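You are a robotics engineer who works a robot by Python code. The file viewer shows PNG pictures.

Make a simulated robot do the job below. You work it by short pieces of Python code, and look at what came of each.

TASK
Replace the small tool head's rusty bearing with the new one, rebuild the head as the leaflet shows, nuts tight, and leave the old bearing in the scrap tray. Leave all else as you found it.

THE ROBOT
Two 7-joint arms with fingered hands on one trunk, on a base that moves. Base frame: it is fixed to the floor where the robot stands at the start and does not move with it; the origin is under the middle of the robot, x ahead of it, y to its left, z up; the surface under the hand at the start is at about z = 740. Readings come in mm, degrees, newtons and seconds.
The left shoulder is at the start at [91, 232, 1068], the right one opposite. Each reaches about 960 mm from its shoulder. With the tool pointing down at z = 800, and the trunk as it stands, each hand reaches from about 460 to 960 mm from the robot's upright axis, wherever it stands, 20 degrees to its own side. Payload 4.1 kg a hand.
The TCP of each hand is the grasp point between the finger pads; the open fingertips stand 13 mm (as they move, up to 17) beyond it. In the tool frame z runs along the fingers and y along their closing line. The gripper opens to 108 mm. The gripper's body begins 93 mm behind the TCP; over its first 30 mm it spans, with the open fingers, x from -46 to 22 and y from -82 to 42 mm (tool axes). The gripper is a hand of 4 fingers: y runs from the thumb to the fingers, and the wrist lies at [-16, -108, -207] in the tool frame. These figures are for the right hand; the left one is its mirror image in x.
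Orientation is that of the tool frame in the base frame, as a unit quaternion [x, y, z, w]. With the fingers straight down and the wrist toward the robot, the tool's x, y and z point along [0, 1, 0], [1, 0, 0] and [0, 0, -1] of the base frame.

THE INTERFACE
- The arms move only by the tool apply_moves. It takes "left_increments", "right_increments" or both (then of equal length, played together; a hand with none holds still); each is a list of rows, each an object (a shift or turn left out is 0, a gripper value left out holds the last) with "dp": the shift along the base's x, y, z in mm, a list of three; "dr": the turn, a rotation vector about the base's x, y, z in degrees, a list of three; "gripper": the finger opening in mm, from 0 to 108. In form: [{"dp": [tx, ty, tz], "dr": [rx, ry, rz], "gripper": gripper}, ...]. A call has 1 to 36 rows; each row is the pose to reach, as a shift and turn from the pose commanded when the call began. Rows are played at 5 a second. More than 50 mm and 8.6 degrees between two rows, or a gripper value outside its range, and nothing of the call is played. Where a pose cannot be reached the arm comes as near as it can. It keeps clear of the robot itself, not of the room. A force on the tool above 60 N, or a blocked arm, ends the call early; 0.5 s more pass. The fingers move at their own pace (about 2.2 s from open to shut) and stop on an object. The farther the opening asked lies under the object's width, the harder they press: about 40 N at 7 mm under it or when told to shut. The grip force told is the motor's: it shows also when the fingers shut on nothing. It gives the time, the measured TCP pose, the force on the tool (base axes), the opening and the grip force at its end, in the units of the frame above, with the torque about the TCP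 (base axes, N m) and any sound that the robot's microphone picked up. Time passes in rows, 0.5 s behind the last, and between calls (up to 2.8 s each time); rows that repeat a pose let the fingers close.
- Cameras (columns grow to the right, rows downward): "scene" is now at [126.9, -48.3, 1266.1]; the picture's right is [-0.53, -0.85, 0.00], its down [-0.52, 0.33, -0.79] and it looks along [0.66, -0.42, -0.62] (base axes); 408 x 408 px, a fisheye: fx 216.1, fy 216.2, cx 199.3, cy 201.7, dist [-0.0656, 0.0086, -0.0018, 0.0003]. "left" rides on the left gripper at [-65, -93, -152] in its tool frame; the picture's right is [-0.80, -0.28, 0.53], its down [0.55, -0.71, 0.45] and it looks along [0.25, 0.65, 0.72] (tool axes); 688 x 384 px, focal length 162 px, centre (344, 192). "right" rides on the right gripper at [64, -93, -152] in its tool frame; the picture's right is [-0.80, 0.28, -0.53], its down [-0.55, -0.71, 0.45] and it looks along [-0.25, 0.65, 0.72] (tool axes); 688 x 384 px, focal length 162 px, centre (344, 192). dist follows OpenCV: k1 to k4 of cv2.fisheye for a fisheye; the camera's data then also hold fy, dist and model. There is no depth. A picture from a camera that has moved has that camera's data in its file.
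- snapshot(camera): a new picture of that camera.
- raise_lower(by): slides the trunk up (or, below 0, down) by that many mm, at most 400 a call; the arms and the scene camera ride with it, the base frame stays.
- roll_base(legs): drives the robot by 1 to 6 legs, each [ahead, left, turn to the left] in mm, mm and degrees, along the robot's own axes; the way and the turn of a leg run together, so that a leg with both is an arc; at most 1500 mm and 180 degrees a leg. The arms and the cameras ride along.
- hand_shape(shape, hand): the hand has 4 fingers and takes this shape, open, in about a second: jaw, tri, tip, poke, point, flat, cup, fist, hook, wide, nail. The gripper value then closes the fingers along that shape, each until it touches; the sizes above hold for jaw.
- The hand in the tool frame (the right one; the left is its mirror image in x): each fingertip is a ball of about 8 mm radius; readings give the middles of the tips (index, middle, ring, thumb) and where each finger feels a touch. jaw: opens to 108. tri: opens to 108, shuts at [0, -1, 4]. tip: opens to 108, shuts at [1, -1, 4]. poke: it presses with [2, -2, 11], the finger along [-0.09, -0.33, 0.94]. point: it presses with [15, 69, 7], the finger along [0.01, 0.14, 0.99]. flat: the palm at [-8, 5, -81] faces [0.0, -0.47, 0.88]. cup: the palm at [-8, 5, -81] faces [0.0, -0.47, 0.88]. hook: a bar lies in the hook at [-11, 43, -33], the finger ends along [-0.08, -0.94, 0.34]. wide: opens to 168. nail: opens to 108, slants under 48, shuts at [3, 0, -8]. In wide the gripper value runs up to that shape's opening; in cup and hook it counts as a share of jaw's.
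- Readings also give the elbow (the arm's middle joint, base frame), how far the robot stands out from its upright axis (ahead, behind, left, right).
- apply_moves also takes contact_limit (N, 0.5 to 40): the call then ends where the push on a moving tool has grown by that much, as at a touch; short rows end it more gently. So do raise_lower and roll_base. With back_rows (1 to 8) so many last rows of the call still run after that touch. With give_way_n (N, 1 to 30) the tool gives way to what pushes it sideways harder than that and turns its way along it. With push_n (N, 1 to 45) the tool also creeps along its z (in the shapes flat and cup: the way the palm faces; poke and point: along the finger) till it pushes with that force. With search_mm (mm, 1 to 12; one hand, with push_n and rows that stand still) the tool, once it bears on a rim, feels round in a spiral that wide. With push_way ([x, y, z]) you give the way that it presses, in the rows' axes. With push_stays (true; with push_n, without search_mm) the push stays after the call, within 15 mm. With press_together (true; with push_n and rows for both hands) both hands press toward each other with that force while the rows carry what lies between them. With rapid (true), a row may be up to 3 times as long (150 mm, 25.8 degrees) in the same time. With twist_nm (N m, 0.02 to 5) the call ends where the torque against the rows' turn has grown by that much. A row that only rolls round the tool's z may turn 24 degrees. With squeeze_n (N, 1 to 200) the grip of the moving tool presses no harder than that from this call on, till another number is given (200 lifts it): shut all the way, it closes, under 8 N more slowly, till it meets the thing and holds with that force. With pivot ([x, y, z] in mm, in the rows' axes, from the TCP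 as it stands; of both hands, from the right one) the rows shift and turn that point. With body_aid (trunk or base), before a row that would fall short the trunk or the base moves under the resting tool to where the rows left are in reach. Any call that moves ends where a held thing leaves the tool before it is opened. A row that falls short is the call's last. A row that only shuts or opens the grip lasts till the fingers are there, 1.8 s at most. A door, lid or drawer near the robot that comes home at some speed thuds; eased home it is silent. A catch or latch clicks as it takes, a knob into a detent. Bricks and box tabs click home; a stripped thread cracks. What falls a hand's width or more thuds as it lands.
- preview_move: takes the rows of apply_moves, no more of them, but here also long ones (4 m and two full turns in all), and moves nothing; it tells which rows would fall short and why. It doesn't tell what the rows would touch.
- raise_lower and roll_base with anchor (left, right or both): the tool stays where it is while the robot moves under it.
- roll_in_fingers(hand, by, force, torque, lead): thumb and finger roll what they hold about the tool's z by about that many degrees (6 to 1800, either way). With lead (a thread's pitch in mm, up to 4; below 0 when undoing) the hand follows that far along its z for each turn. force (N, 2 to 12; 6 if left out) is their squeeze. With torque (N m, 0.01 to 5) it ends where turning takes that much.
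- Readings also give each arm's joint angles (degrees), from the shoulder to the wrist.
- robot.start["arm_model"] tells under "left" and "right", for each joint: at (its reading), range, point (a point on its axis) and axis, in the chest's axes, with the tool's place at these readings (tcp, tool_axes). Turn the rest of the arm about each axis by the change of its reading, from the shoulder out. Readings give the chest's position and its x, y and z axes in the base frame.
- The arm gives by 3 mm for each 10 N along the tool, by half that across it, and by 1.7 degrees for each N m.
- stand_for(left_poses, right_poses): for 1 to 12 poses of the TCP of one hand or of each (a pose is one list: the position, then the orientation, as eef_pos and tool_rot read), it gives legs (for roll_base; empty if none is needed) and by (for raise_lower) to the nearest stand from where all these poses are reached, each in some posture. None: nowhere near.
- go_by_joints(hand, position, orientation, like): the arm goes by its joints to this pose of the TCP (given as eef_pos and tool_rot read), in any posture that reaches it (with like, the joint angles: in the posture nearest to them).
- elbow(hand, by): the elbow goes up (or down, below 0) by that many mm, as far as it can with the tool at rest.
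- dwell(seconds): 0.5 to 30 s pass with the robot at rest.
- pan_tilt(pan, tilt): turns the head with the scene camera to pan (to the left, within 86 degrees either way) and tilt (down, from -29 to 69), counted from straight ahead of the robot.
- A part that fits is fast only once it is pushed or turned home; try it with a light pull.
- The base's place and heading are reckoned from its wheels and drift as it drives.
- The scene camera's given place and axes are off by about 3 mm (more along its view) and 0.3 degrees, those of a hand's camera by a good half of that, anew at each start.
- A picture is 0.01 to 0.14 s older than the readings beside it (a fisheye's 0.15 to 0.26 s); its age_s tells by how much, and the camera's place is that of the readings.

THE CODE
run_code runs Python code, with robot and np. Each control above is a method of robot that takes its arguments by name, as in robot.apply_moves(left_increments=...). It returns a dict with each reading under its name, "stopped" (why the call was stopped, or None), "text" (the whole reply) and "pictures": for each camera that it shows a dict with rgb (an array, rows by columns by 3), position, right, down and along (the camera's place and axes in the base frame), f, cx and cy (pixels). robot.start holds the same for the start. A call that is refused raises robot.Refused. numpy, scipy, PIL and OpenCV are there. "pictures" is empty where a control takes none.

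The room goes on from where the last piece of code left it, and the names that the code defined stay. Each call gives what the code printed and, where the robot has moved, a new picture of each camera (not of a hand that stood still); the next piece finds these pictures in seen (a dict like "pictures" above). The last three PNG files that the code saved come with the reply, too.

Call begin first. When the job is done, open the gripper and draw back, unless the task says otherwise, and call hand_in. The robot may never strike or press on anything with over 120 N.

Request:
begin()

```text
The code runs in /workdir/runs/start0.
time_s: 0.0
left_eef_pos: [560.9, 31.9, 1171.7]
left_tool_rot: [0.708, 0.706, 0.001, -0.002]
left_ft_force: [0.4, -0.3, 0.0]
left_wrist_torque: [-0.01, -0.01, 0.0]
left_gripper_width: 107.9
left_gripper_force: 0.0
left_shape: jaw
left_fingertips: [[-8.6, 61.3, 4.8], [9.5, 62.5, 3.9], [27.9, 62.2, 0.6], [7.3, -61.3, 1.8]]
left_joint angles: [101.5, 42.4, -44.3, 112.4, 80.8, -115.3, 85.4]
left_elbow: [437.3, 339.5, 1199.2]
right_eef_pos: [438.1, -512.6, 1088.6]
right_tool_rot: [0.708, 0.707, -0.001, 0.0]
right_ft_force: [0.5, 0.3, 0.5]
right_wrist_torque: [-0.02, 0.0, 0.02]
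right_gripper_width: 107.8
right_gripper_force: 0.0
right_shape: jaw
right_fingertips: [[9.7, 60.4, 3.8], [-10.4, 62.2, 4.2], [-28.2, 62.1, -0.1], [-6.2, -60.2, 2.3]]
right_joint angles: [-0.3, 90.1, 45.7, 122.4, 94.5, -96.9, 32.7]
right_elbow: [90.6, -623.0, 1068.8]
trunk travel left (down, up): [-550.0, 390.0]
robot x, y, heading: [2.7, 5.3, -0.1]
stands out: [643.0, 289.0, 412.0, 694.0]
chest position: [3.5, -2.4, 1043.9]
chest axes: [[1.0, 0.0, -0.0031], [0.0, 1.0, 0.0018], [0.0031, -0.0018, 1.0]]
head pan, tilt: [-32.3, 38.0]
at 0 s; pictures: scene, right, left
```

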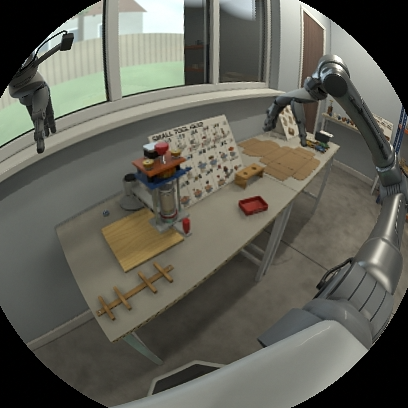

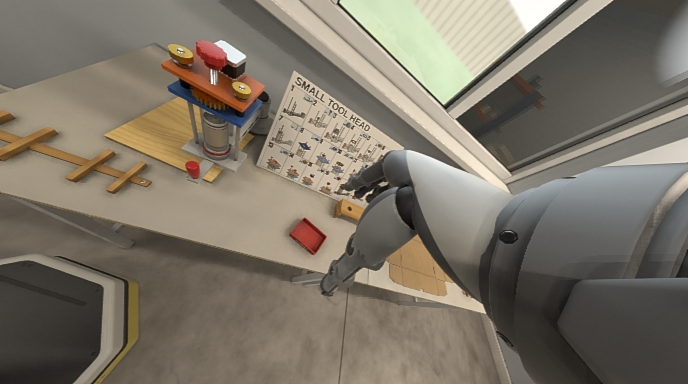

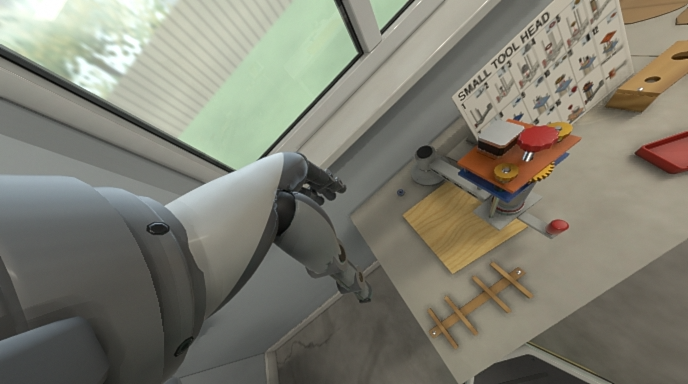

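```python
import numpy as np, cv2, json
from PIL import Image
from scipy.spatial.transform import Rotation as Rot
S=robot.start
print(S.keys())
for k,v in S['pictures'].items():
    print(k,{a:(b if a!='rgb' else b.shape) for a,b in v.items()})
print(S['arm_model'])
def crop(p,box,s,name):
    im=Image.fromarray(p['rgb']).crop(box)
    im=im.resize((int(im.width*s),int(im.height*s)),Image.LANCZOS); im.save(name)
crop(S['pictures']['scene'],(60,90,340,340),4,'a.png')
crop(S['pictures']['right'],(130,20,420,270),4,'b.png')
crop(S['pictures']['left'],(380,0,688,300),4,'c.png')
```

```text
dict_keys(['stopped', 'text', 'time_s', 'left_eef_pos', 'left_tool_rot', 'left_ft_force', 'left_wrist_torque', 'left_gripper_width', 'left_gripper_force', 'left_shape', 'left_fingertips', 'left_joint angles', 'left_elbow', 'right_eef_pos', 'right_tool_rot', 'right_ft_force', 'right_wrist_torque', 'right_gripper_width', 'right_gripper_force', 'right_shape', 'right_fingertips', 'right_joint angles', 'right_elbow', 'trunk travel left (down, up)', 'robot x, y, heading', 'stands out', 'chest position', 'chest axes', 'head pan, tilt', 'pictures', 'arm_model'])
scene {'position': array([ 126.9,  -48.3, 1266.1]), 'right': array([-5.339e-01, -8.455e-01,  1.000e-04]), 'down': array([-0.5236,  0.3305, -0.7853]), 'along': array([ 0.6639, -0.4193, -0.6191]), 'f': 216.1, 'cx': 199.3, 'cy': 201.7, 'fy': 216.2, 'dist': array([-0.0656,  0.0086, -0.0018,  0.0003]), 'model': 'fisheye', 'age_s': 0.17, 'rgb': (408, 408, 3)}
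right {'position': array([ 346.1, -447.7, 1240.7]), 'right': array([ 0.283 , -0.7979,  0.5322]), 'down': array([-0.706 , -0.5489, -0.4476]), 'along': array([ 0.6493, -0.2491, -0.7186]), 'f': 162.4, 'cx': 344.0, 'cy': 192.0, 'age_s': 0.081, 'rgb': (384, 688, 3)}
left {'position': array([ 469. ,  -35.1, 1325. ]), 'right': array([-0.2834, -0.7971, -0.533 ]), 'down': array([-0.7069,  0.5494, -0.4455]), 'along': array([ 0.648 ,  0.2506, -0.7192]), 'f': 162.4, 'cx': 344.0, 'cy': 192.0, 'age_s': 0.073, 'rgb': (384, 688, 3)}
{'left': {'at': [101.45, 42.39, -44.31, 112.39, 80.76, -115.34, 85.4], 'range': [[-66.0, 170.0], [-23.0, 147.0], [-147.0, 147.0], [2.0, 144.0], [-164.0, 164.0], [-115.0, 115.0], [-172.0, 172.0]], 'point': [[66.7, 167.5, 0.2], [88.0, 233.5, 25.1], [189.7, 274.2, 59.5], [431.8, 343.0, 156.8], [438.2, 248.3, 212.9], [444.9, 51.6, 339.0], [478.2, 51.5, 295.3]], 'axis': [[0.0009, -0.9559, -0.2938], [-0.2015, -0.288, 0.9362], [-0.8859, -0.3542, -0.2996], [0.4398, -0.4355, -0.7855], [0.2008, 0.9001, -0.3866], [-0.7934, -0.0821, -0.6032], [-0.6053, 0.0014, 0.796]], 'slides': [False, False, False, False, False, False, False], 'tcp': [554.0, 35.0, 132.6], 'tool_axes': [[-0.0008, 1.0, -0.0023], [1.0, 0.0008, 0.0044], [0.0044, -0.0023, -1.0]]}, 'right': {'at': [-0.34, 90.15, 45.71, 122.43, 94.54, -96.92, 32.72], 'range': [[-66.0, 170.0], [-23.0, 147.0], [-147.0, 147.0], [2.0, 144.0], [-164.0, 164.0], [-115.0, 115.0], [-172.0, 172.0]], 'point': [[66.7, -163.8, 0.8], [66.6, -237.4, 0.9], [66.4, -352.2, 1.4], [88.0, -620.2, 25.1], [162.3, -589.9, 100.8], [323.2, -524.0, 257.0], [356.5, -524.1, 213.3]], 'axis': [[-0.0009, -0.9548, 0.2972], [-1.0, 0.0018, 0.0025], [-0.0018, -1.0, 0.0044], [-0.7141, 0.0043, 0.7001], [0.5918, 0.5379, 0.6003], [0.4294, -0.8407, 0.33], [0.6059,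 -0.0028, -0.7955]], 'slides': [False, False, False, False, False, False, False], 'tcp': [432.5, -508.5, 50.6], 'tool_axes': [[0.0007, 1.0, -0.003], [1.0, -0.0007, 0.0051], [0.0051, -0.003, -1.0]]}}
at 0 s; pictures: a.png, b.png, c.png
```

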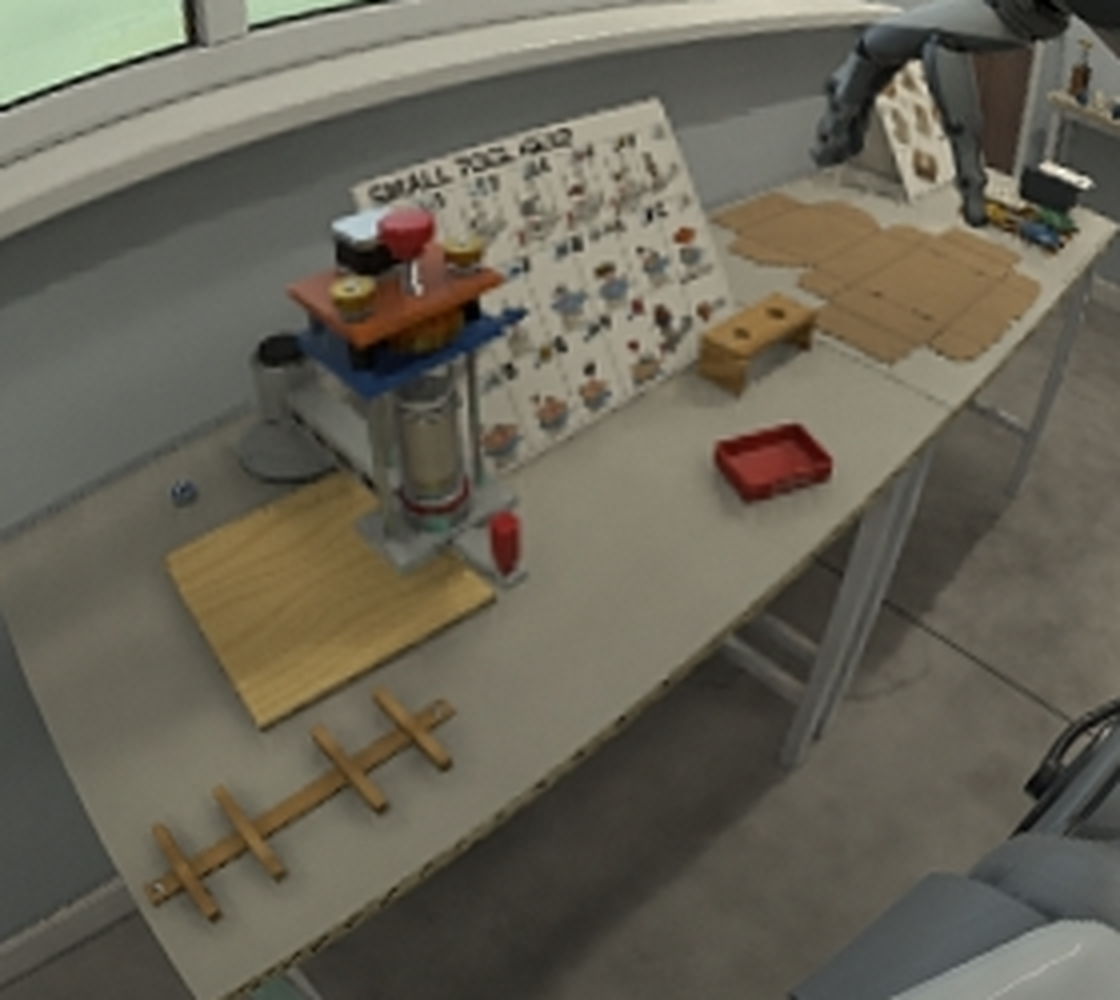

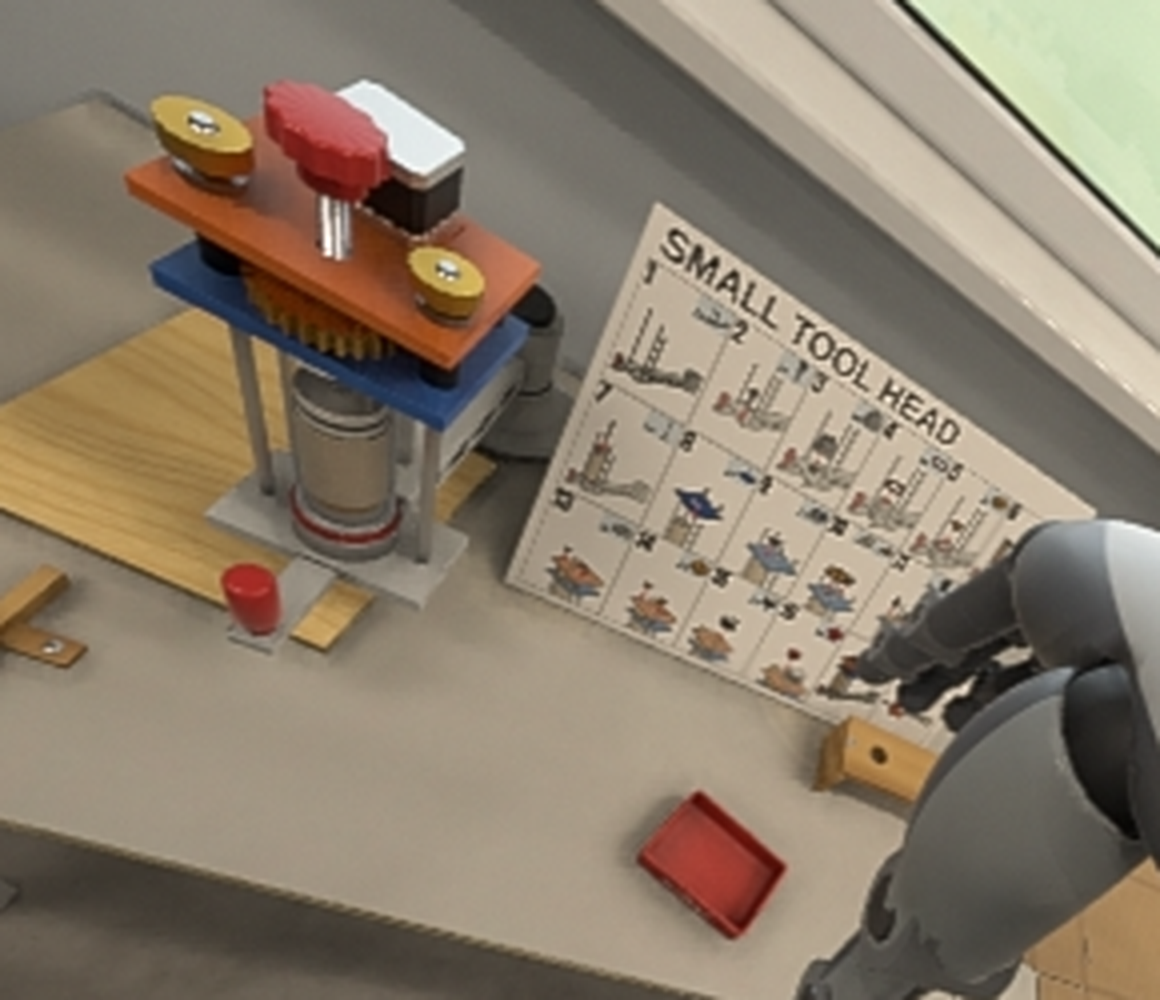

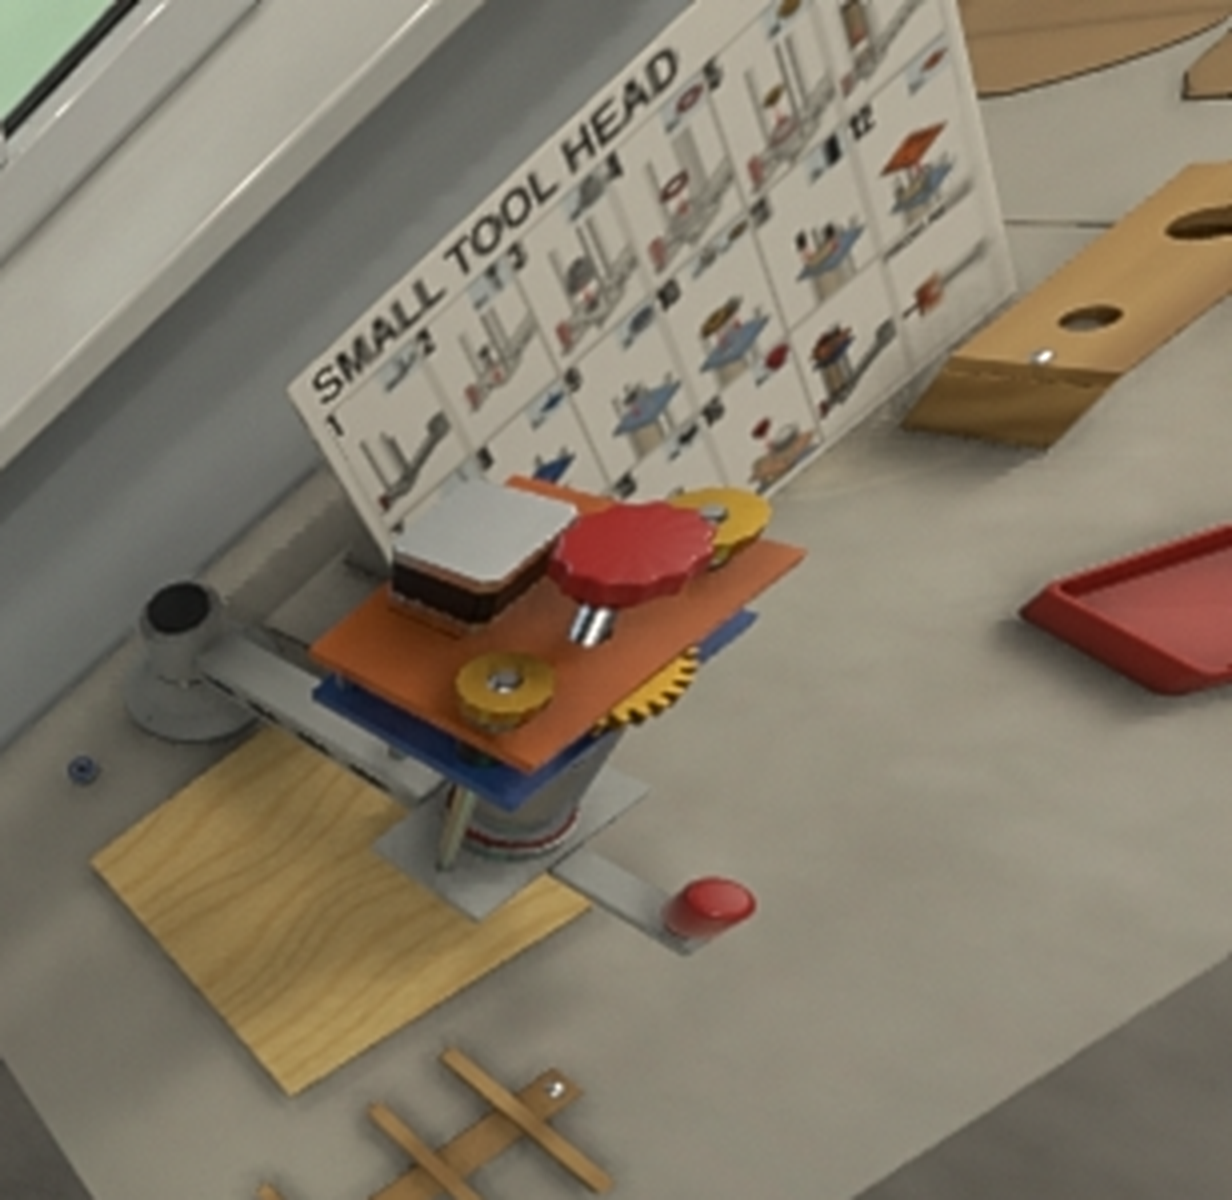

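```python
np.set_printoptions(precision=1,suppress=True,linewidth=160)
def camR(p): return np.array([p['right'],p['down'],p['along']],float)
def ray(p,u,v):
    if p.get('model')=='fisheye':
        K=np.array([[p['f'],0,p['cx']],[0,p['fy'],p['cy']],[0,0,1.]])
        x=(u-p['cx'])/p['f']; y=(v-p['cy'])/p['fy']; td=np.hypot(x,y); th=td; k=p['dist']
        for i in range(30):
            th=td/(1+k[0]*th**2+k[1]*th**4+k[2]*th**6+k[3]*th**8)
        d=np.array([x/td*np.sin(th),y/td*np.sin(th),np.cos(th)])
    else:
        d=np.array([(u-p['cx'])/p['f'],(v-p['cy'])/p['f'],1.])
    d=camR(p).T@d
    return np.array(p['position'],float),d/np.linalg.norm(d)
def proj(p,X):
    X=np.asarray(X,float); c=(X-p['position'])@camR(p).T
    if p.get('model')=='fisheye':
        r=np.hypot(c[...,0],c[...,1]); th=np.arctan2(r,c[...,2]); k=p['dist']
        td=th*(1+k[0]*th**2+k[1]*th**4+k[2]*th**6+k[3]*th**8)
        return np.stack([p['cx']+p['f']*td*c[...,0]/r,p['cy']+p['fy']*td*c[...,1]/r],-1)
    z=np.where(c[...,2]>1e-3,c[...,2],1e-3)
    return np.stack([p['cx']+p['f']*c[...,0]/z,p['cy']+p['f']*c[...,1]/z],-1)
def tri(*obs):
    A=np.zeros((3,3));b=np.zeros(3);rs=[ray(*o) for o in obs]
    for o,d in rs:
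        M=np.eye(3)-np.outer(d,d);A+=M;b+=M@o
    X=np.linalg.solve(A,b)
    return X,[round(float(np.linalg.norm(np.cross(X-o,d))),1) for o,d in rs]
def onz(p,u,v,z):
    o,d=ray(p,u,v);return o+d*(z-o[2])/d[2]
P0=S['pictures']
def A(u,v): return (P0['scene'],60+u/4,90+v/4)
def B(u,v): return (P0['right'],130+u/4,20+v/4)
def C(u,v): return (P0['left'],380+u/4,v/4)
print('knob top',tri(A(405,218),B(325,122),C(635,547)))
print('nutL',tri(A(353,288),B(203,121),C(505,680)))
print('nutR',tri(B(447,268),C(712,515)))
print('motor',tri(B(400,125),C(485,528)))
print('handle',tri(A(504,520),B(249,578),C(718,898)))
print('leaf TL',tri(A(352,187),B(657,201),C(286,385)))
print('leaf TR',tri(A(657,98),B(1098,510)))
print('leaf BL',onz(*B(505,582),740))
print('leaf BR',onz(*C(1018,292),740))
print('orange FL',tri(A(352,339),B(126,180),C(528,765)))
print('orange FR',tri(A(504,274),B(447,360),C(806,550)))
print('orange BR',tri(B(541,268),C(511,477)))
print('orange BL',tri(A(289,290),C(311,649)))
print('blue FL',tri(B(150,268),C(512,803)))
print('blue FR',tri(B(443,420),C(757,614)))
print('base FL',tri(B(207,513),C(480,917)))
print('base FR',tri(B(420,600),C(648,790)))
print('board',tri(A(261,725),C(291,1093)),tri(A(167,556),C(91,861)),tri(A(495,597),C(591,906),B(327,647)))
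print('new brg',tri(A(184,490),C(83,768)))
print('tray',tri(A(773,458),B(712,865)))
print('stand hole',tri(A(742,332),B(879,755),C(1090,319)),tri(A(776,313),C(1205,224)))
print('rack',tri(A(439,710),B(53,646),C(555,1089)),onz(*A(158,888),745))
print('pivot',tri(A(280,349),C(178,607)))
```

```text
knob top (array([ 593.8, -233.7, 1057. ]), [2.6, 2.1, 2.7])
nutL (array([ 587.2, -191. , 1025.4]), [1.5, 2.7, 2.2])
nutR (array([ 602. , -278.3, 1027.5]), [1.9, 1.9])
motor (array([ 639.3, -228.1, 1043.1]), [3.0, 3.0])
handle (array([ 512.1, -249.7,  860.2]), [1.2, 2.7, 3.1])
leaf TL (array([ 816.8, -272. , 1004.2]), [1.7, 1.0, 1.2])
leaf TR (array([ 913.7, -685. , 1001.8]), [0.8, 0.8])
leaf BL [ 674.3 -302.   740. ]
leaf BR [ 755.4 -720.8  740. ]
orange FL (array([ 562.7, -180.4, 1002.6]), [3.1, 2.1, 2.9])
orange FR (array([ 581.9, -295.5, 1005.1]), [1.7, 1.0, 1.3])
orange BR (array([ 676.4, -278.6, 1004.6]), [1.5, 1.5])
orange BL (array([ 652.9, -164.2, 1003.6]), [0.7, 0.7])
blue FL (array([ 561.3, -182.8,  966.4]), [1.8, 1.8])
blue FR (array([ 581.9, -296.1,  968.1]), [1.5, 1.5])
base FL (array([ 553.2, -185. ,  815. ]), [2.6, 2.6])
base FR (array([ 574.9, -295.7,  815.3]), [3.5, 3.5])
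board (array([515. , -38.9, 754.2]), [0.2, 0.2]) (array([729. , -13.6, 754. ]), [2.4, 2.4]) (array([ 545.8, -254.7,  746.1]), [1.0, 4.4, 4.4])
new brg (array([817.8, -52.9, 749.8]), [0.0, 0.0])
tray (array([ 546.2, -559.1,  757.1]), [1.3, 1.3])
stand hole (array([ 692.5, -644.5,  797.7]), [1.3, 1.9, 1.7]) (array([ 705. , -709.6,  797.9]), [1.2, 1.2])
rack (array([ 469.5, -163.9,  747. ]), [0.4, 3.1, 2.9]) [423.9  81.7 745. ]
pivot (array([ 837.4, -185.7,  853.7]), [0.9, 0.9])
at 0 s; pictures: none, as the robot has not moved
```

```python
last={'r':S}
def upd(r):
    last['r']=r; return r
def pose(h):
    r=last['r']; return np.array(r[h+'_eef_pos'],float),Rot.from_quat(r[h+'_tool_rot'])
DOWN=Rot.from_matrix(np.array([[0,1,0],[1,0,0],[0,0,-1.]]).T)
def Rz(a): return Rot.from_euler('z',a,degrees=True)
def Ry(a): return Rot.from_euler('y',a,degrees=True)
def Rx(a): return Rot.from_euler('x',a,degrees=True)
def rows_to(h,p=None,R=None,g=None,step=30,ang=6,hold=0):
    p0,R0=pose(h)
    dp=np.zeros(3) if p is None else np.asarray(p,float)-p0
    dr=np.zeros(3) if R is None else (R*R0.inv()).as_rotvec(degrees=True)
    n=int(max(1,np.ceil(np.linalg.norm(dp)/step),np.ceil(np.linalg.norm(dr)/ang)))
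    n=min(n,36-hold)
    rows=[]
    for i in list(range(1,n+1))+[n]*hold:
        row={'dp':(dp*i/n).tolist(),'dr':(dr*i/n).tolist()}
        if g is not None: row['gripper']=float(g)
        rows.append(row)
    return rows
def show(r,h):
    R=Rot.from_quat(r[h+'_tool_rot']); 
    print(h,'pos',np.array(r[h+'_eef_pos']),'rv',(R*DOWN.inv()).as_rotvec(degrees=True),'F',r[h+'_ft_force'],'T',r[h+'_wrist_torque'],'w',r[h+'_gripper_width'],'gf',r[h+'_gripper_force'],'stop',r['stopped'],'t',r['time_s'])
    ex=[l for l in r['text'].split('\n') if not any(l.startswith(k) for k in ('time_s','left_eef','left_tool','left_ft_force:','left_wrist','left_gripper','left_shape','left_fingertips','left_joint','left_elbow','right_eef','right_tool','right_ft_force:','right_wrist','right_gripper','right_shape','right_fingertips','right_joint','right_elbow','trunk travel','robot x','stands out','chest','head pan')) and l.strip()]
    if ex: print('   ',' | '.join(ex)[:900])
def go(h,p=None,R=None,g=None,step=30,ang=6,hold=0,quiet=False,**kw):
    r=upd(robot.apply_moves(**{h+'_increments':rows_to(h,p,R,g,step,ang,hold)},**kw))
    if not quiet: show(r,h)
    return r
def prev(h,p=None,R=None):
    r=robot.preview_move(**{h+'_increments':rows_to(h,p,R)}); print(r['text'])
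def snap(c): return robot.snapshot(camera=c)['pictures'][c]
def plane_img(p,o,ex,ey,w,hh,s):
    u,v=np.meshgrid(np.arange(int(w*s))/s,np.arange(int(hh*s))/s)
    X=np.asarray(o)+u[...,None]*np.asarray(ex)+v[...,None]*np.asarray(ey)
    m=proj(p,X).astype(np.float32)
    return cv2.remap(p['rgb'],m[...,0],m[...,1],cv2.INTER_LANCZOS4)
def vview(p,T,half=80,size=900,up=(0,0,1)):
    T=np.asarray(T,float); d=T-p['position']; L=np.linalg.norm(d); a=d/L
    r=np.cross(a,up); r/=np.linalg.norm(r); dn=np.cross(a,r)
    s=size/(2*half)
    img=plane_img(p,T-half*r-half*dn,r,dn,2*half,2*half,s)
    return {'rgb':img,'position':np.array(p['position']),'right':r,'down':dn,'along':a,'f':L*s,'cx':size/2,'cy':size/2}
def save(x,name):
    Image.fromarray(x['rgb'] if isinstance(x,dict) else x).save(name)
print('table edge',onz(*A(220,995),740),onz(*A(930,440),740),onz(*A(0,600),740))
prev('right',[640,-560,850],DOWN)
r=robot.preview_move(right_increments=rows_to('right',[640,-560,850],DOWN)); print(r.keys())
```

```text
table edge [334.7  70.4 740. ] [ 487.  -749.9  740. ] [774.8 167.3 740. ]
every row is in reach
right fingertips at the last pose, as now bent (base frame): [[701.0, -550.0, 848.0], [702.0, -569.0, 847.0], [702.0, -587.0, 851.0], [579.0, -566.0, 849.0]]
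dict_keys(['stopped', 'text', 'every row is in reach', 'right fingertips at the last pose, as now bent (base frame)', 'pictures'])
at 0 s; pictures: scene
```

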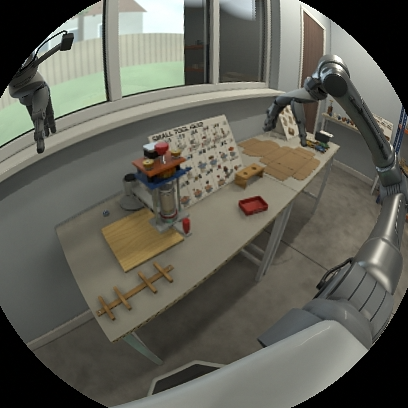

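```python
r=go('right',[600,-520,1000],DOWN,g=20)
r=go('right',[720,-530,900],Rz(10)*DOWN,hold=2,contact_limit=8)
p=snap('right'); L1=p
TL=np.array([816.8,-272,1004.]);TR=np.array([913.7,-685,1002.]);BL=np.array([674.3,-302,740.])
lex=(TR-TL)/np.linalg.norm(TR-TL); ley=(BL-TL); ley-=lex*(ley@lex); ley/=np.linalg.norm(ley); ln=np.cross(lex,ley)
print(lex,ley,ln)
save(plane_img(p,TL-10*lex-10*ley,lex,ley,445,320,3.2),'a.png')
```

```text
right pos [ 599.8 -517.9  999.9] rv [ 0.   0.2 -0.1] F [0.6, 0.3, 0.2] T [-0.02, 0.03, 0.01] w 21.2 gf 0.1 stop None t 2.6
    right joints allow a turn about the tool's z of: [120.0, -80.0]
right pos [ 717.4 -530.6  904.7] rv [ 0.2 -0.4  9.8] F [-0.8, -0.4, -0.1] T [-0.01, 0.01, 0.01] w 20.0 gf 0.0 stop None t 9.7
    right hand out of reach, approached as far as the arm can: row 6 (row 6: joint 1, 2 at its end (1 is at the shoulder); short by 5.0 mm and 0.0 degrees) | right joints allow a turn about the tool's z of: [0.0, 0.0]
[ 0.2 -1.  -0. ] [-0.5 -0.1 -0.9] [ 0.9  0.2 -0.5]
at 10 s; pictures: scene, right, a.png
```

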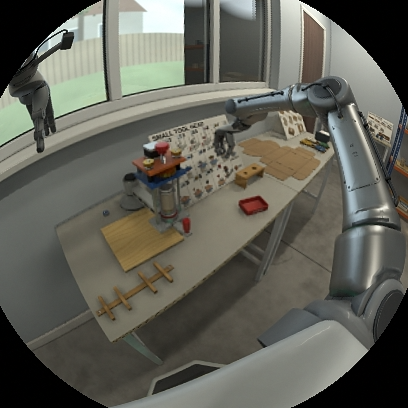

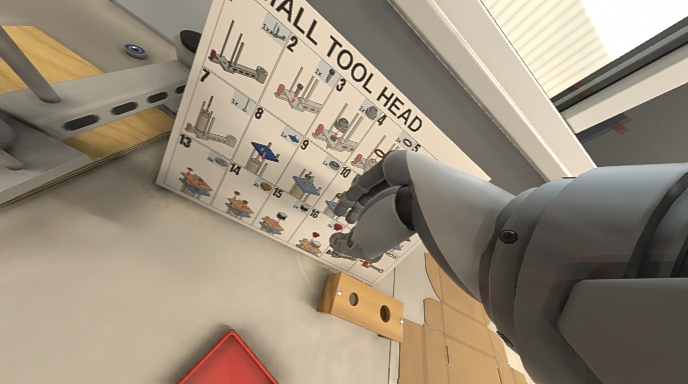

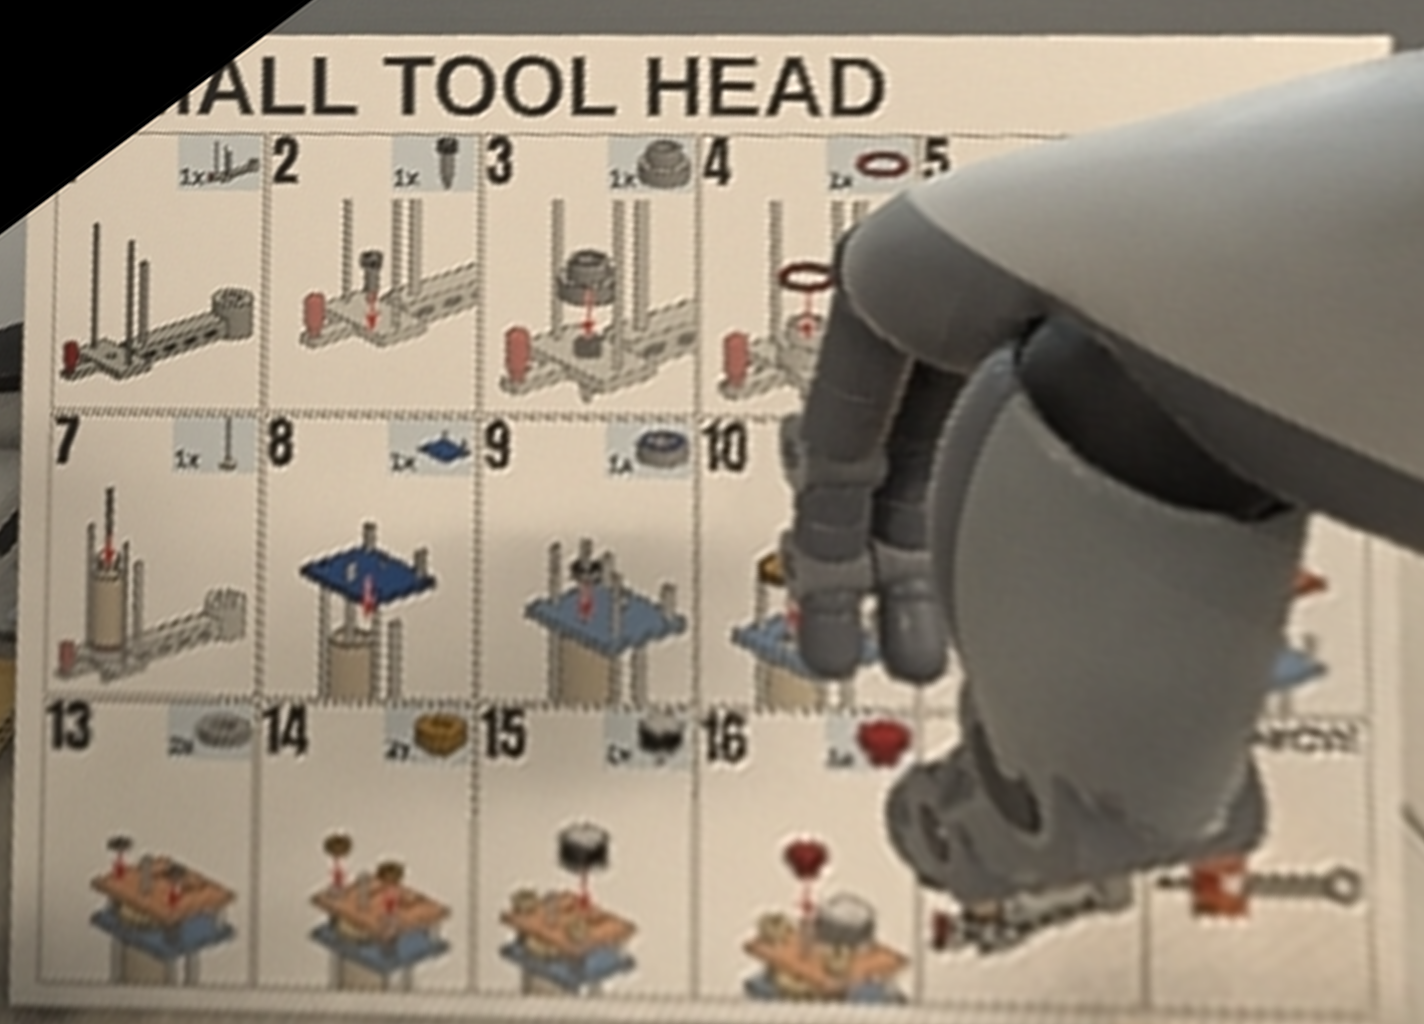

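```python
print(last['r']['text'])
AM=S['arm_model']
def fk_chest(h,q):
    m=AM[h]; T=np.eye(4); pts=[]; axs=[]
    for i in range(7):
        a=np.array(m['axis'][i]); a=a/np.linalg.norm(a); p=np.array(m['point'][i])
        pts.append(T[:3,:3]@p+T[:3,3]); axs.append(T[:3,:3]@a)
        R=Rot.from_rotvec(a*np.radians(q[i]-m['at'][i])).as_matrix()
        Ti=np.eye(4);Ti[:3,:3]=R;Ti[:3,3]=p-R@p
        T=T@Ti
    return T[:3,:3]@np.array(m['tcp'])+T[:3,3],T[:3,:3]@np.array(m['tool_axes']).T,np.array(pts),np.array(axs)
def chest(r=None):
    r=r or last['r']; return np.array(r['chest position'],float),np.array(r['chest axes'],float).T
def fk(h,q,ch=None):
    c,Rc=ch or chest(); p,R,pts,axs=fk_chest(h,q)
    return c+Rc@p,Rc@R,pts@Rc.T+c,axs@Rc.T
for h in ('left','right'):
    p,R,pts,axs=fk(h,last['r'][h+'_joint angles']); print(p,pose(h)[0]); print(pts)
```

```text
time_s: 9.7
left_eef_pos: [560.9, 32.0, 1171.6]
left_tool_rot: [0.708, 0.706, 0.001, -0.002]
left_ft_force: [0.5, 0.0, 0.4]
left_wrist_torque: [0.03, -0.03, 0.03]
left_gripper_width: 107.9
left_gripper_force: 0.3
left_shape: jaw
left_fingertips: [[-8.6, 61.3, 4.8], [9.5, 62.5, 3.9], [27.9, 62.2, 0.6], [7.3, -61.3, 1.8]]
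left_joint angles: [101.7, 42.3, -44.2, 112.4, 81.0, -115.5, 85.5]
left_elbow: [435.4, 341.0, 1199.7]
right_eef_pos: [717.4, -530.6, 904.7]
right_tool_rot: [0.644, 0.765, 0.004, 0.001]
right_ft_force: [-0.8, -0.4, -0.1]
right_wrist_torque: [-0.01, 0.01, 0.01]
right_gripper_width: 20.0
right_gripper_force: 0.0
right_shape: jaw
right_fingertips: [[7.7, 18.1, 5.0], [-9.7, 17.9, 3.8], [-26.3, 19.3, 0.8], [-1.2, -16.9, 2.7]]
right_joint angles: [-65.3, 146.0, 42.3, 69.3, 143.8, -32.5, -15.5]
right_elbow: [293.1, -481.8, 1220.4]
right hand out of reach, approached as far as the arm can: row 6 (row 6: joint 1, 2 at its end (1 is at the shoulder); short by 5.0 mm and 0.0 degrees)
right joints allow a turn about the tool's z of: [0.0, 0.0]
trunk travel left (down, up): [-550.0, 390.0]
robot x, y, heading: [2.7, 5.3, -0.1]
stands out: [779.0, 289.0, 412.0, 610.0]
chest position: [4.7, -0.8, 1041.9]
chest axes: [[1.0, 0.0, -0.0043], [0.0, 1.0, 0.0015], [0.0043, -0.0015, 1.0]]
head pan, tilt: [-32.3, 38.0]
[ 557.4   33.  1173.9] [ 560.9   32.  1171.6]
[[  71.4  166.7 1042.1]
 [  92.8  232.6 1067.1]
 [ 194.6  273.  1101.5]
 [ 436.9  341.  1198.8]
 [ 443.   246.2 1254.9]
 [ 449.2   49.4 1380.8]
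 [ 482.3   49.3 1336.9]]
[ 714.6 -527.9  907.9] [ 717.4 -530.6  904.7]
[[  71.4 -164.6 1042.2]
 [  51.6 -234.5 1054.3]
 [ 117.1 -311.  1109.4]
 [ 294.6 -481.3 1220.5]
 [ 401.6 -502.2 1203.6]
 [ 608.6 -562.9 1113.6]
 [ 641.7 -557.1 1070.1]]
at 10 s; pictures: none, as the robot has not moved
```

```python
from scipy.optimize import least_squares
def ik(h,p,R,q0,ch=None,wq=0.02):
    ch=ch or chest(); rg=np.array(AM[h]['range']); mid=rg.mean(1); hw=(rg[:,1]-rg[:,0])/2
    Rm=R.as_matrix()
    def f(q):
        pp,RR,_,_=fk(h,q,ch)
        return np.r_[pp-p,3*Rot.from_matrix(RR@Rm.T).as_rotvec(degrees=True),wq*30*((q-mid)/hw)**3]
    s=least_squares(f,np.clip(q0,rg[:,0]+.5,rg[:,1]-.5),bounds=(rg[:,0],rg[:,1]),max_nfev=60)
    q=s.x; return q,np.linalg.norm(s.fun[:6]),np.min(np.minimum(q-rg[:,0],rg[:,1]-q))
def iks(h,p,R,ch=None,n=12,pr=True):
    rg=np.array(AM[h]['range']); out=[]; rs=np.random.RandomState(0)
    for i in range(n):
        q,e,m=ik(h,np.asarray(p,float),R,rs.uniform(rg[:,0],rg[:,1]),ch,wq=0.05)
        if e<2 and not any(np.abs(q-o[0]).max()<15 for o in out): out.append((q,e,m,fk(h,q,ch)[2][3]))
    out.sort(key=lambda o:-o[2])
    if pr:
        for o in out: print(o[0],'margin %.0f'%o[2],'elbow',o[3])
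    return out
import time;t=time.time()
iks('right',[600,-560,1000],DOWN);print(time.time()-t)
iks('right',[740,-680,920],Rz(10)*DOWN);print()
iks('right',[594,-234,1045],Rz(10)*DOWN);print()
iks('right',[594,-234,1045],Rz(40)*DOWN);print()
```

```text
[ 36.6  93.8 -17.4 102.1  86.1 -71.3  22.9] margin 42 elbow [ 167.2 -608.6 1097.5]
[116.4  21.7 116.6 103.4 103.   81.1  77.7] margin 30 elbow [ 437.2 -238.1 1238.4]
[112.2  21.8 107.8  79.9 -76.1 -85.2 -78.7] margin 30 elbow [ 446.4 -247.3 1217. ]
[132.6  33.  133.3 103.2  89.1  58.   75.2] margin 14 elbow [ 368.9 -280.6 1333.1]
[ 130.5   99.3 -137.6   80.4  -61.6   48.4  172. ] margin 0 elbow [ 159.4 -578.1 1216.6]
1.3319346904754639
[ 77.3  62.  -44.6  21.7  90.2 -71.6 -37.3] margin 20 elbow [ 377.7 -488.3 1093.7]
[ 85.1  54.  130.9  21.5 100.2  73.6 107.8] margin 16 elbow [ 382.5 -483.2 1091.1]

[ 101.9   80.2  -76.8  103.5  -88.6   69.7 -141.1] margin 31 elbow [ 288.3 -528.7 1210. ]
[ 75.8  73.4 -43.2 125.9  78.4 -87.9  59.2] margin 18 elbow [ 322.2 -535.9 1115.2]
[ 90.5  80.  -63.5 126.6  81.7 -76.1  61.1] margin 17 elbow [ 293.3 -540.  1174.8]
[141.  -15.6 130.1 126.2 101.2  76.8  89.8] margin 7 elbow [ 311.9   25.2 1259.9]
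[134.7 -17.2 118.6 103.3 -81.5 -82.6 -67.4] margin 6 elbow [ 333.3   23.2 1233. ]
[ -44.4  141.4   56.1   95.7  -69.1   50.5 -149.9] margin 6 elbow [ 234.9 -478.4 1287. ]
[100.6 -23.   79.7 125.9 115.2 114.9 100.9] margin 0 elbow [ 398.9    1.5 1060.7]

[ 76.9  77.8 -45.  119.2  96.2 -72.9  23.2] margin 25 elbow [ 300.  -548.8 1129. ]
[135.8  -6.2 125.7  95.8 -84.  -92.9 -93.9] margin 17 elbow [ 352.   -31.5 1275. ]
[139.2  -5.8 131.4 119.3  94.2  89.9  64. ] margin 16 elbow [ 337.7  -27.6 1289.2]
[ 115.9   82.4 -104.6   98.   -58.3   51.4  171. ] margin 1 elbow [ 264.  -526.6 1242.5]
at 10 s; pictures: none, as the robot has not moved
```

```python
r=go('right',[500,-620,1080],DOWN)
print(r['right_joint angles'])
o=iks('right',[560,-620,1080],DOWN)
```

```text
right pos [ 498.2 -619.6 1080.2] rv [ 0.1 -0.2  0. ] F [-0.1, 0.9, 1.0] T [-0.01, -0.05, 0.0] w 20.0 gf 0.0 stop None t 12.2
    right joints allow a turn about the tool's z of: [150.0, -70.0]
[23.5, 128.4, -22.4, 99.1, 126.4, -51.9, 0.4]
[ 64.5 105.3 -45.1  93.2 101.6 -70.8  10.6] margin 42 elbow [ 129.4 -599.6 1172.8]
[ 43.2 101.3 -18.6  92.3  97.4 -76.   11.5] margin 39 elbow [ 139.3 -605.6 1146.2]
[124.3  32.7 112.2  94.1  90.6  82.   80.3] margin 33 elbow [ 391.7 -297.7 1299.4]
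[119.   32.8 106.2  69.5 -85.5 -87.8 -76.6] margin 27 elbow [ 407.4 -307.5 1272.9]
[136.7  39.6 123.4  93.4  77.5  66.1  82.1] margin 24 elbow [ 332.4 -321.3 1356.9]
[ 86.9 104.5 -74.9  70.3 -68.6  69.8 166.2] margin 6 elbow [ 139.5 -596.2 1180.6]
at 12 s; pictures: scene, right
```

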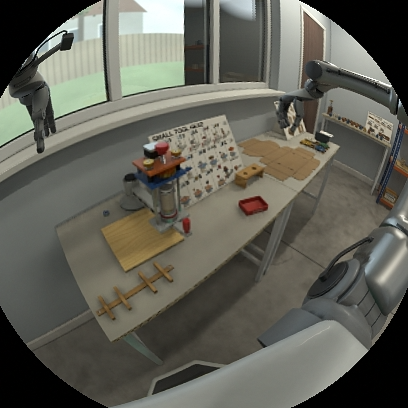

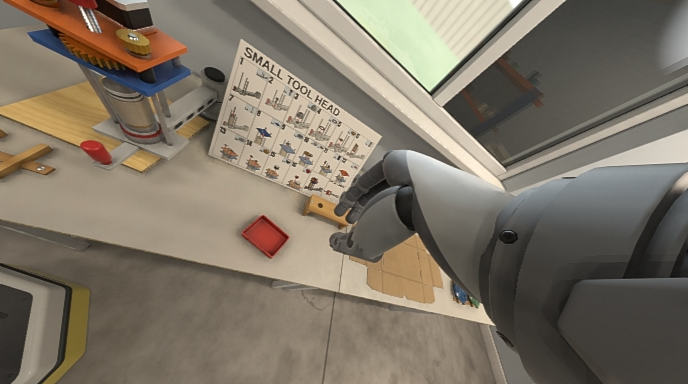

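```python
r=upd(robot.go_by_joints(hand='right',position=[600,-640,1050],orientation=DOWN.as_quat().tolist(),like=[70,85,-40,80,95,-75,10]));show(r,'right');print(r['right_joint angles'])
iks('right',[750,-690,900],Rz(-15)*Ry(-8)*DOWN)
prev('right',[750,-690,900],Rz(-15)*Ry(-8)*DOWN)
```

```text
right pos [ 599.6 -639.1 1050.3] rv [-0.1  0.2  0. ] F [-0.3, 0.3, -0.1] T [-0.01, -0.01, 0.02] w 20.0 gf 0.1 stop None t 13.9
[56.7, 98.0, -36.2, 86.2, 96.3, -72.2, 7.9]
[ 56.8  74.2 -44.6  61.2  72.6 -52.7  16.1] margin 59 elbow [ 291.3 -562.7 1043.5]
[ 49.7  60.4  -9.9  58.   50.4 -67.8   5.6] margin 47 elbow [ 323.4 -530.5  975.3]
[ 76.8  34.   71.9  41.4 -27.7 -72.2 -38. ] margin 39 elbow [ 442.8 -388.4 1031.7]
[ 55.   45.8  19.3  52.9  24.3 -77.2 -10.2] margin 38 elbow [ 377.1 -469.1  951.5]
[ 87.4  33.2 115.   59.4 126.5  65.2 108.2] margin 32 elbow [ 451.8 -369.  1074.7]
[ 77.9  77.5 -97.   37.6 -50.   38.4 160.6] margin 11 elbow [ 303.6 -551.4 1106.6]
every row is in reach
right fingertips at the last pose, as now bent (base frame): [[770.0, -688.0, 897.0], [766.0, -705.0, 898.0], [761.0, -722.0, 902.0], [733.0, -687.0, 894.0]]
at 14 s; pictures: scene, right
```

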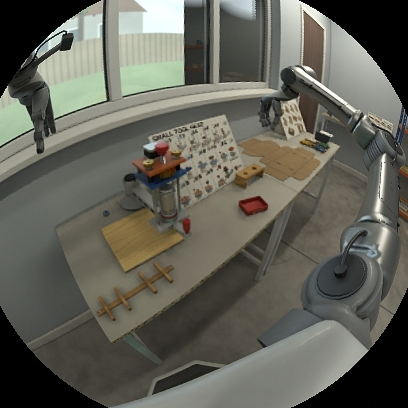

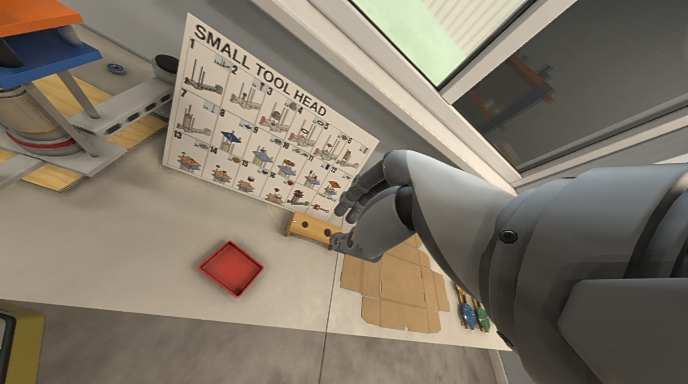

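```python
R=Rz(-15)*DOWN
r=go('right',[740,-700,930],R)
r=go('right',[775,-700,865],R,hold=2,contact_limit=6)
p=snap('right'); L2=p
save(plane_img(p,TL+130*lex-10*ley,lex,ley,305,320,4),'a.png')
```

```text
right pos [ 740.2 -699.7  929.5] rv [  0.    0.  -15.1] F [0.3, 0.2, -0.3] T [0.02, -0.01, -0.02] w 20.0 gf 0.0 stop None t 16.1
    right joints allow a turn about the tool's z of: [70.0, -10.0]
right pos [ 775.4 -700.1  863.9] rv [  0.2  -0.3 -15.1] F [-0.9, 1.0, -0.3] T [-0.01, -0.02, -0.01] w 20.0 gf 0.1 stop None t 23.3
    left_mean force: [-0.04, 0.02, -0.23] | right_mean force: [-0.04, -0.05, 0.02] | right joints allow a turn about the tool's z of: [10.0, 0.0]
at 23 s; pictures: scene, right, a.png
```

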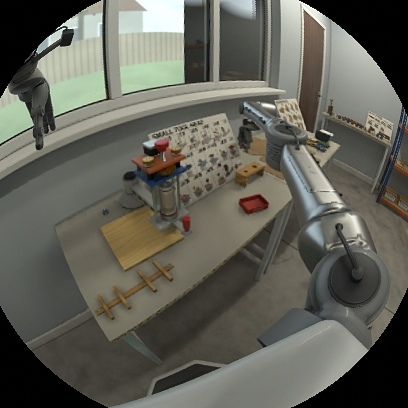

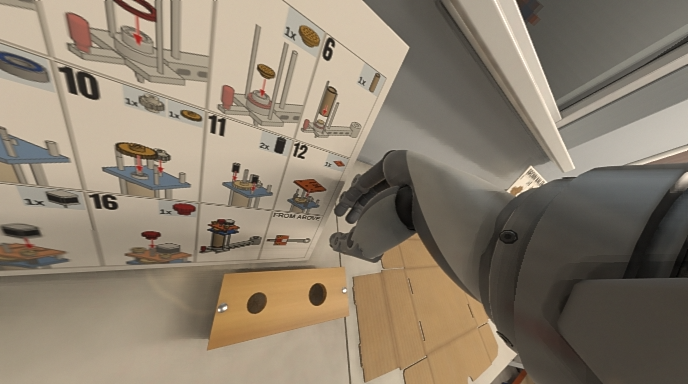

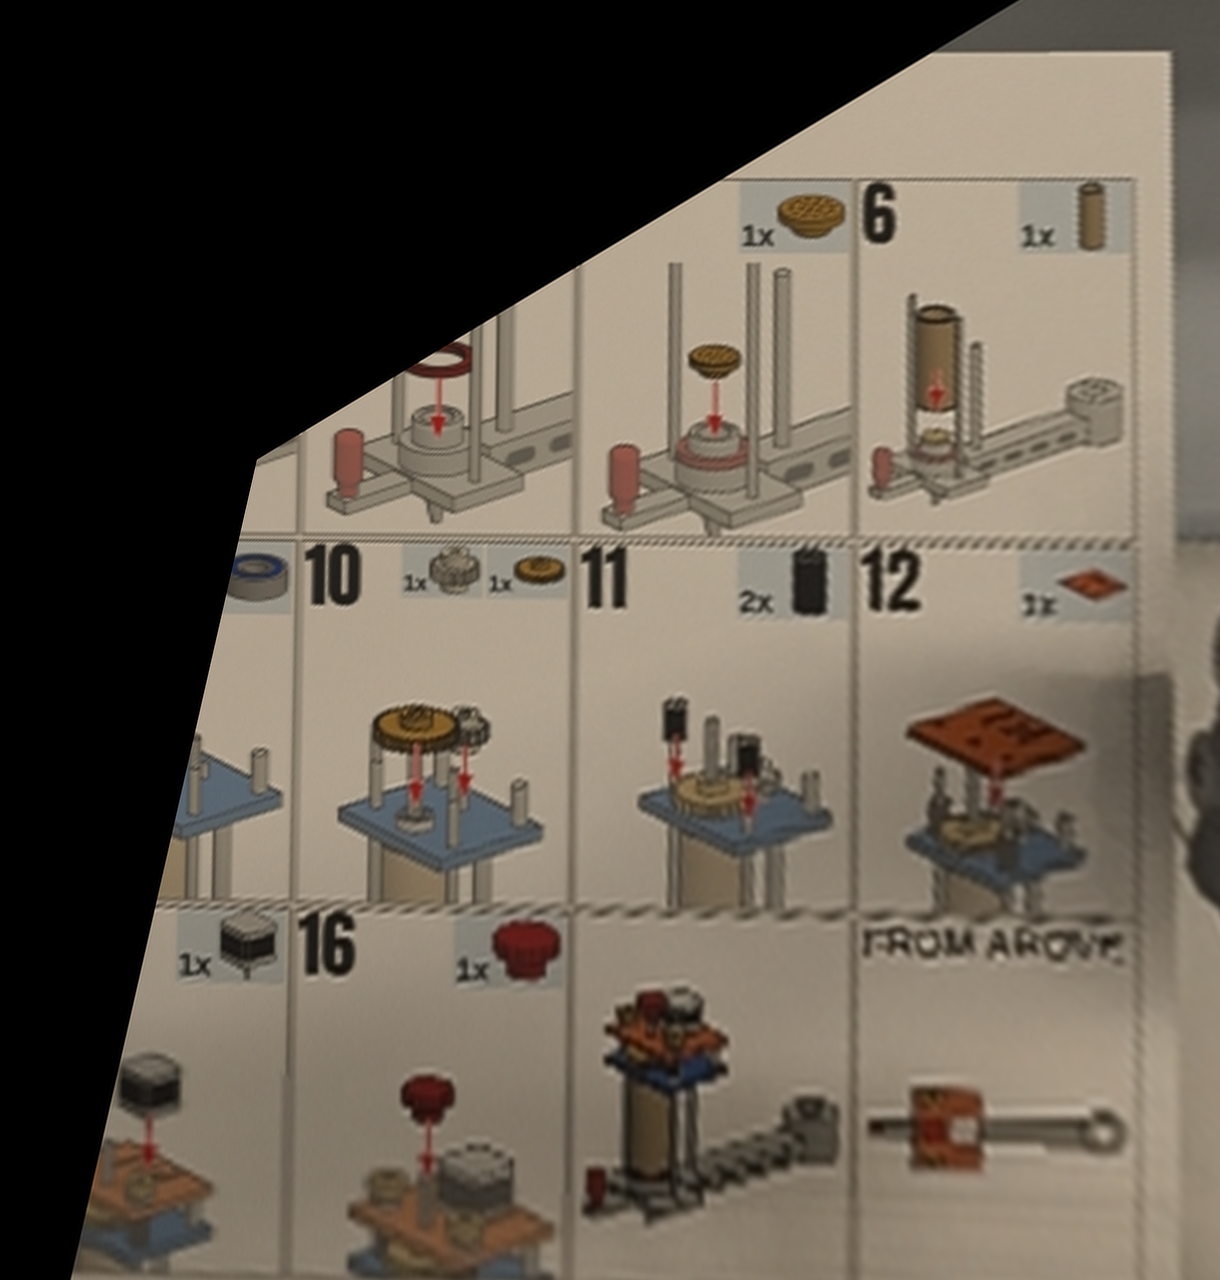

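```python
R=Rz(-15)*DOWN
r=go('right',[738,-600,850],R,hold=2,contact_limit=6)
L3=snap('right')
save(plane_img(L3,TL+20*lex+60*ley,lex,ley,330,250,4),'a.png')
r=go('right',[715,-520,850],R,hold=2,contact_limit=6)
L4=snap('right')
save(plane_img(L4,TL-10*lex+60*ley,lex,ley,300,250,4),'b.png')
print(r['right_joint angles'],r['chest position'])
```

```text
right pos [ 736.7 -599.5  851.8] rv [ -0.1  -0.2 -15.1] F [1.2, -0.4, -0.8] T [0.02, 0.01, 0.0] w 20.0 gf 0.0 stop None t 28.1
    left_mean force: [-0.23, -0.19, -0.32] | right_mean force: [-0.1, 0.09, -0.05] | right joints allow a turn about the tool's z of: [100.0, -50.0]
right pos [ 714.6 -519.   852.1] rv [  0.   -0.2 -15.1] F [-0.8, 0.0, -0.3] T [0.02, -0.01, -0.02] w 20.0 gf 0.0 stop None t 32.0
    left_mean force: [-0.14, -0.21, 0.09] | right_mean force: [0.43, 0.07, 0.08] | right joints allow a turn about the tool's z of: [120.0, -90.0]
[78.4, 84.1, -88.3, 95.6, 68.2, -48.2, 57.0] [4.7, -1.7, 1033.1]
at 32 s; pictures: scene, right, a.png, b.png
```

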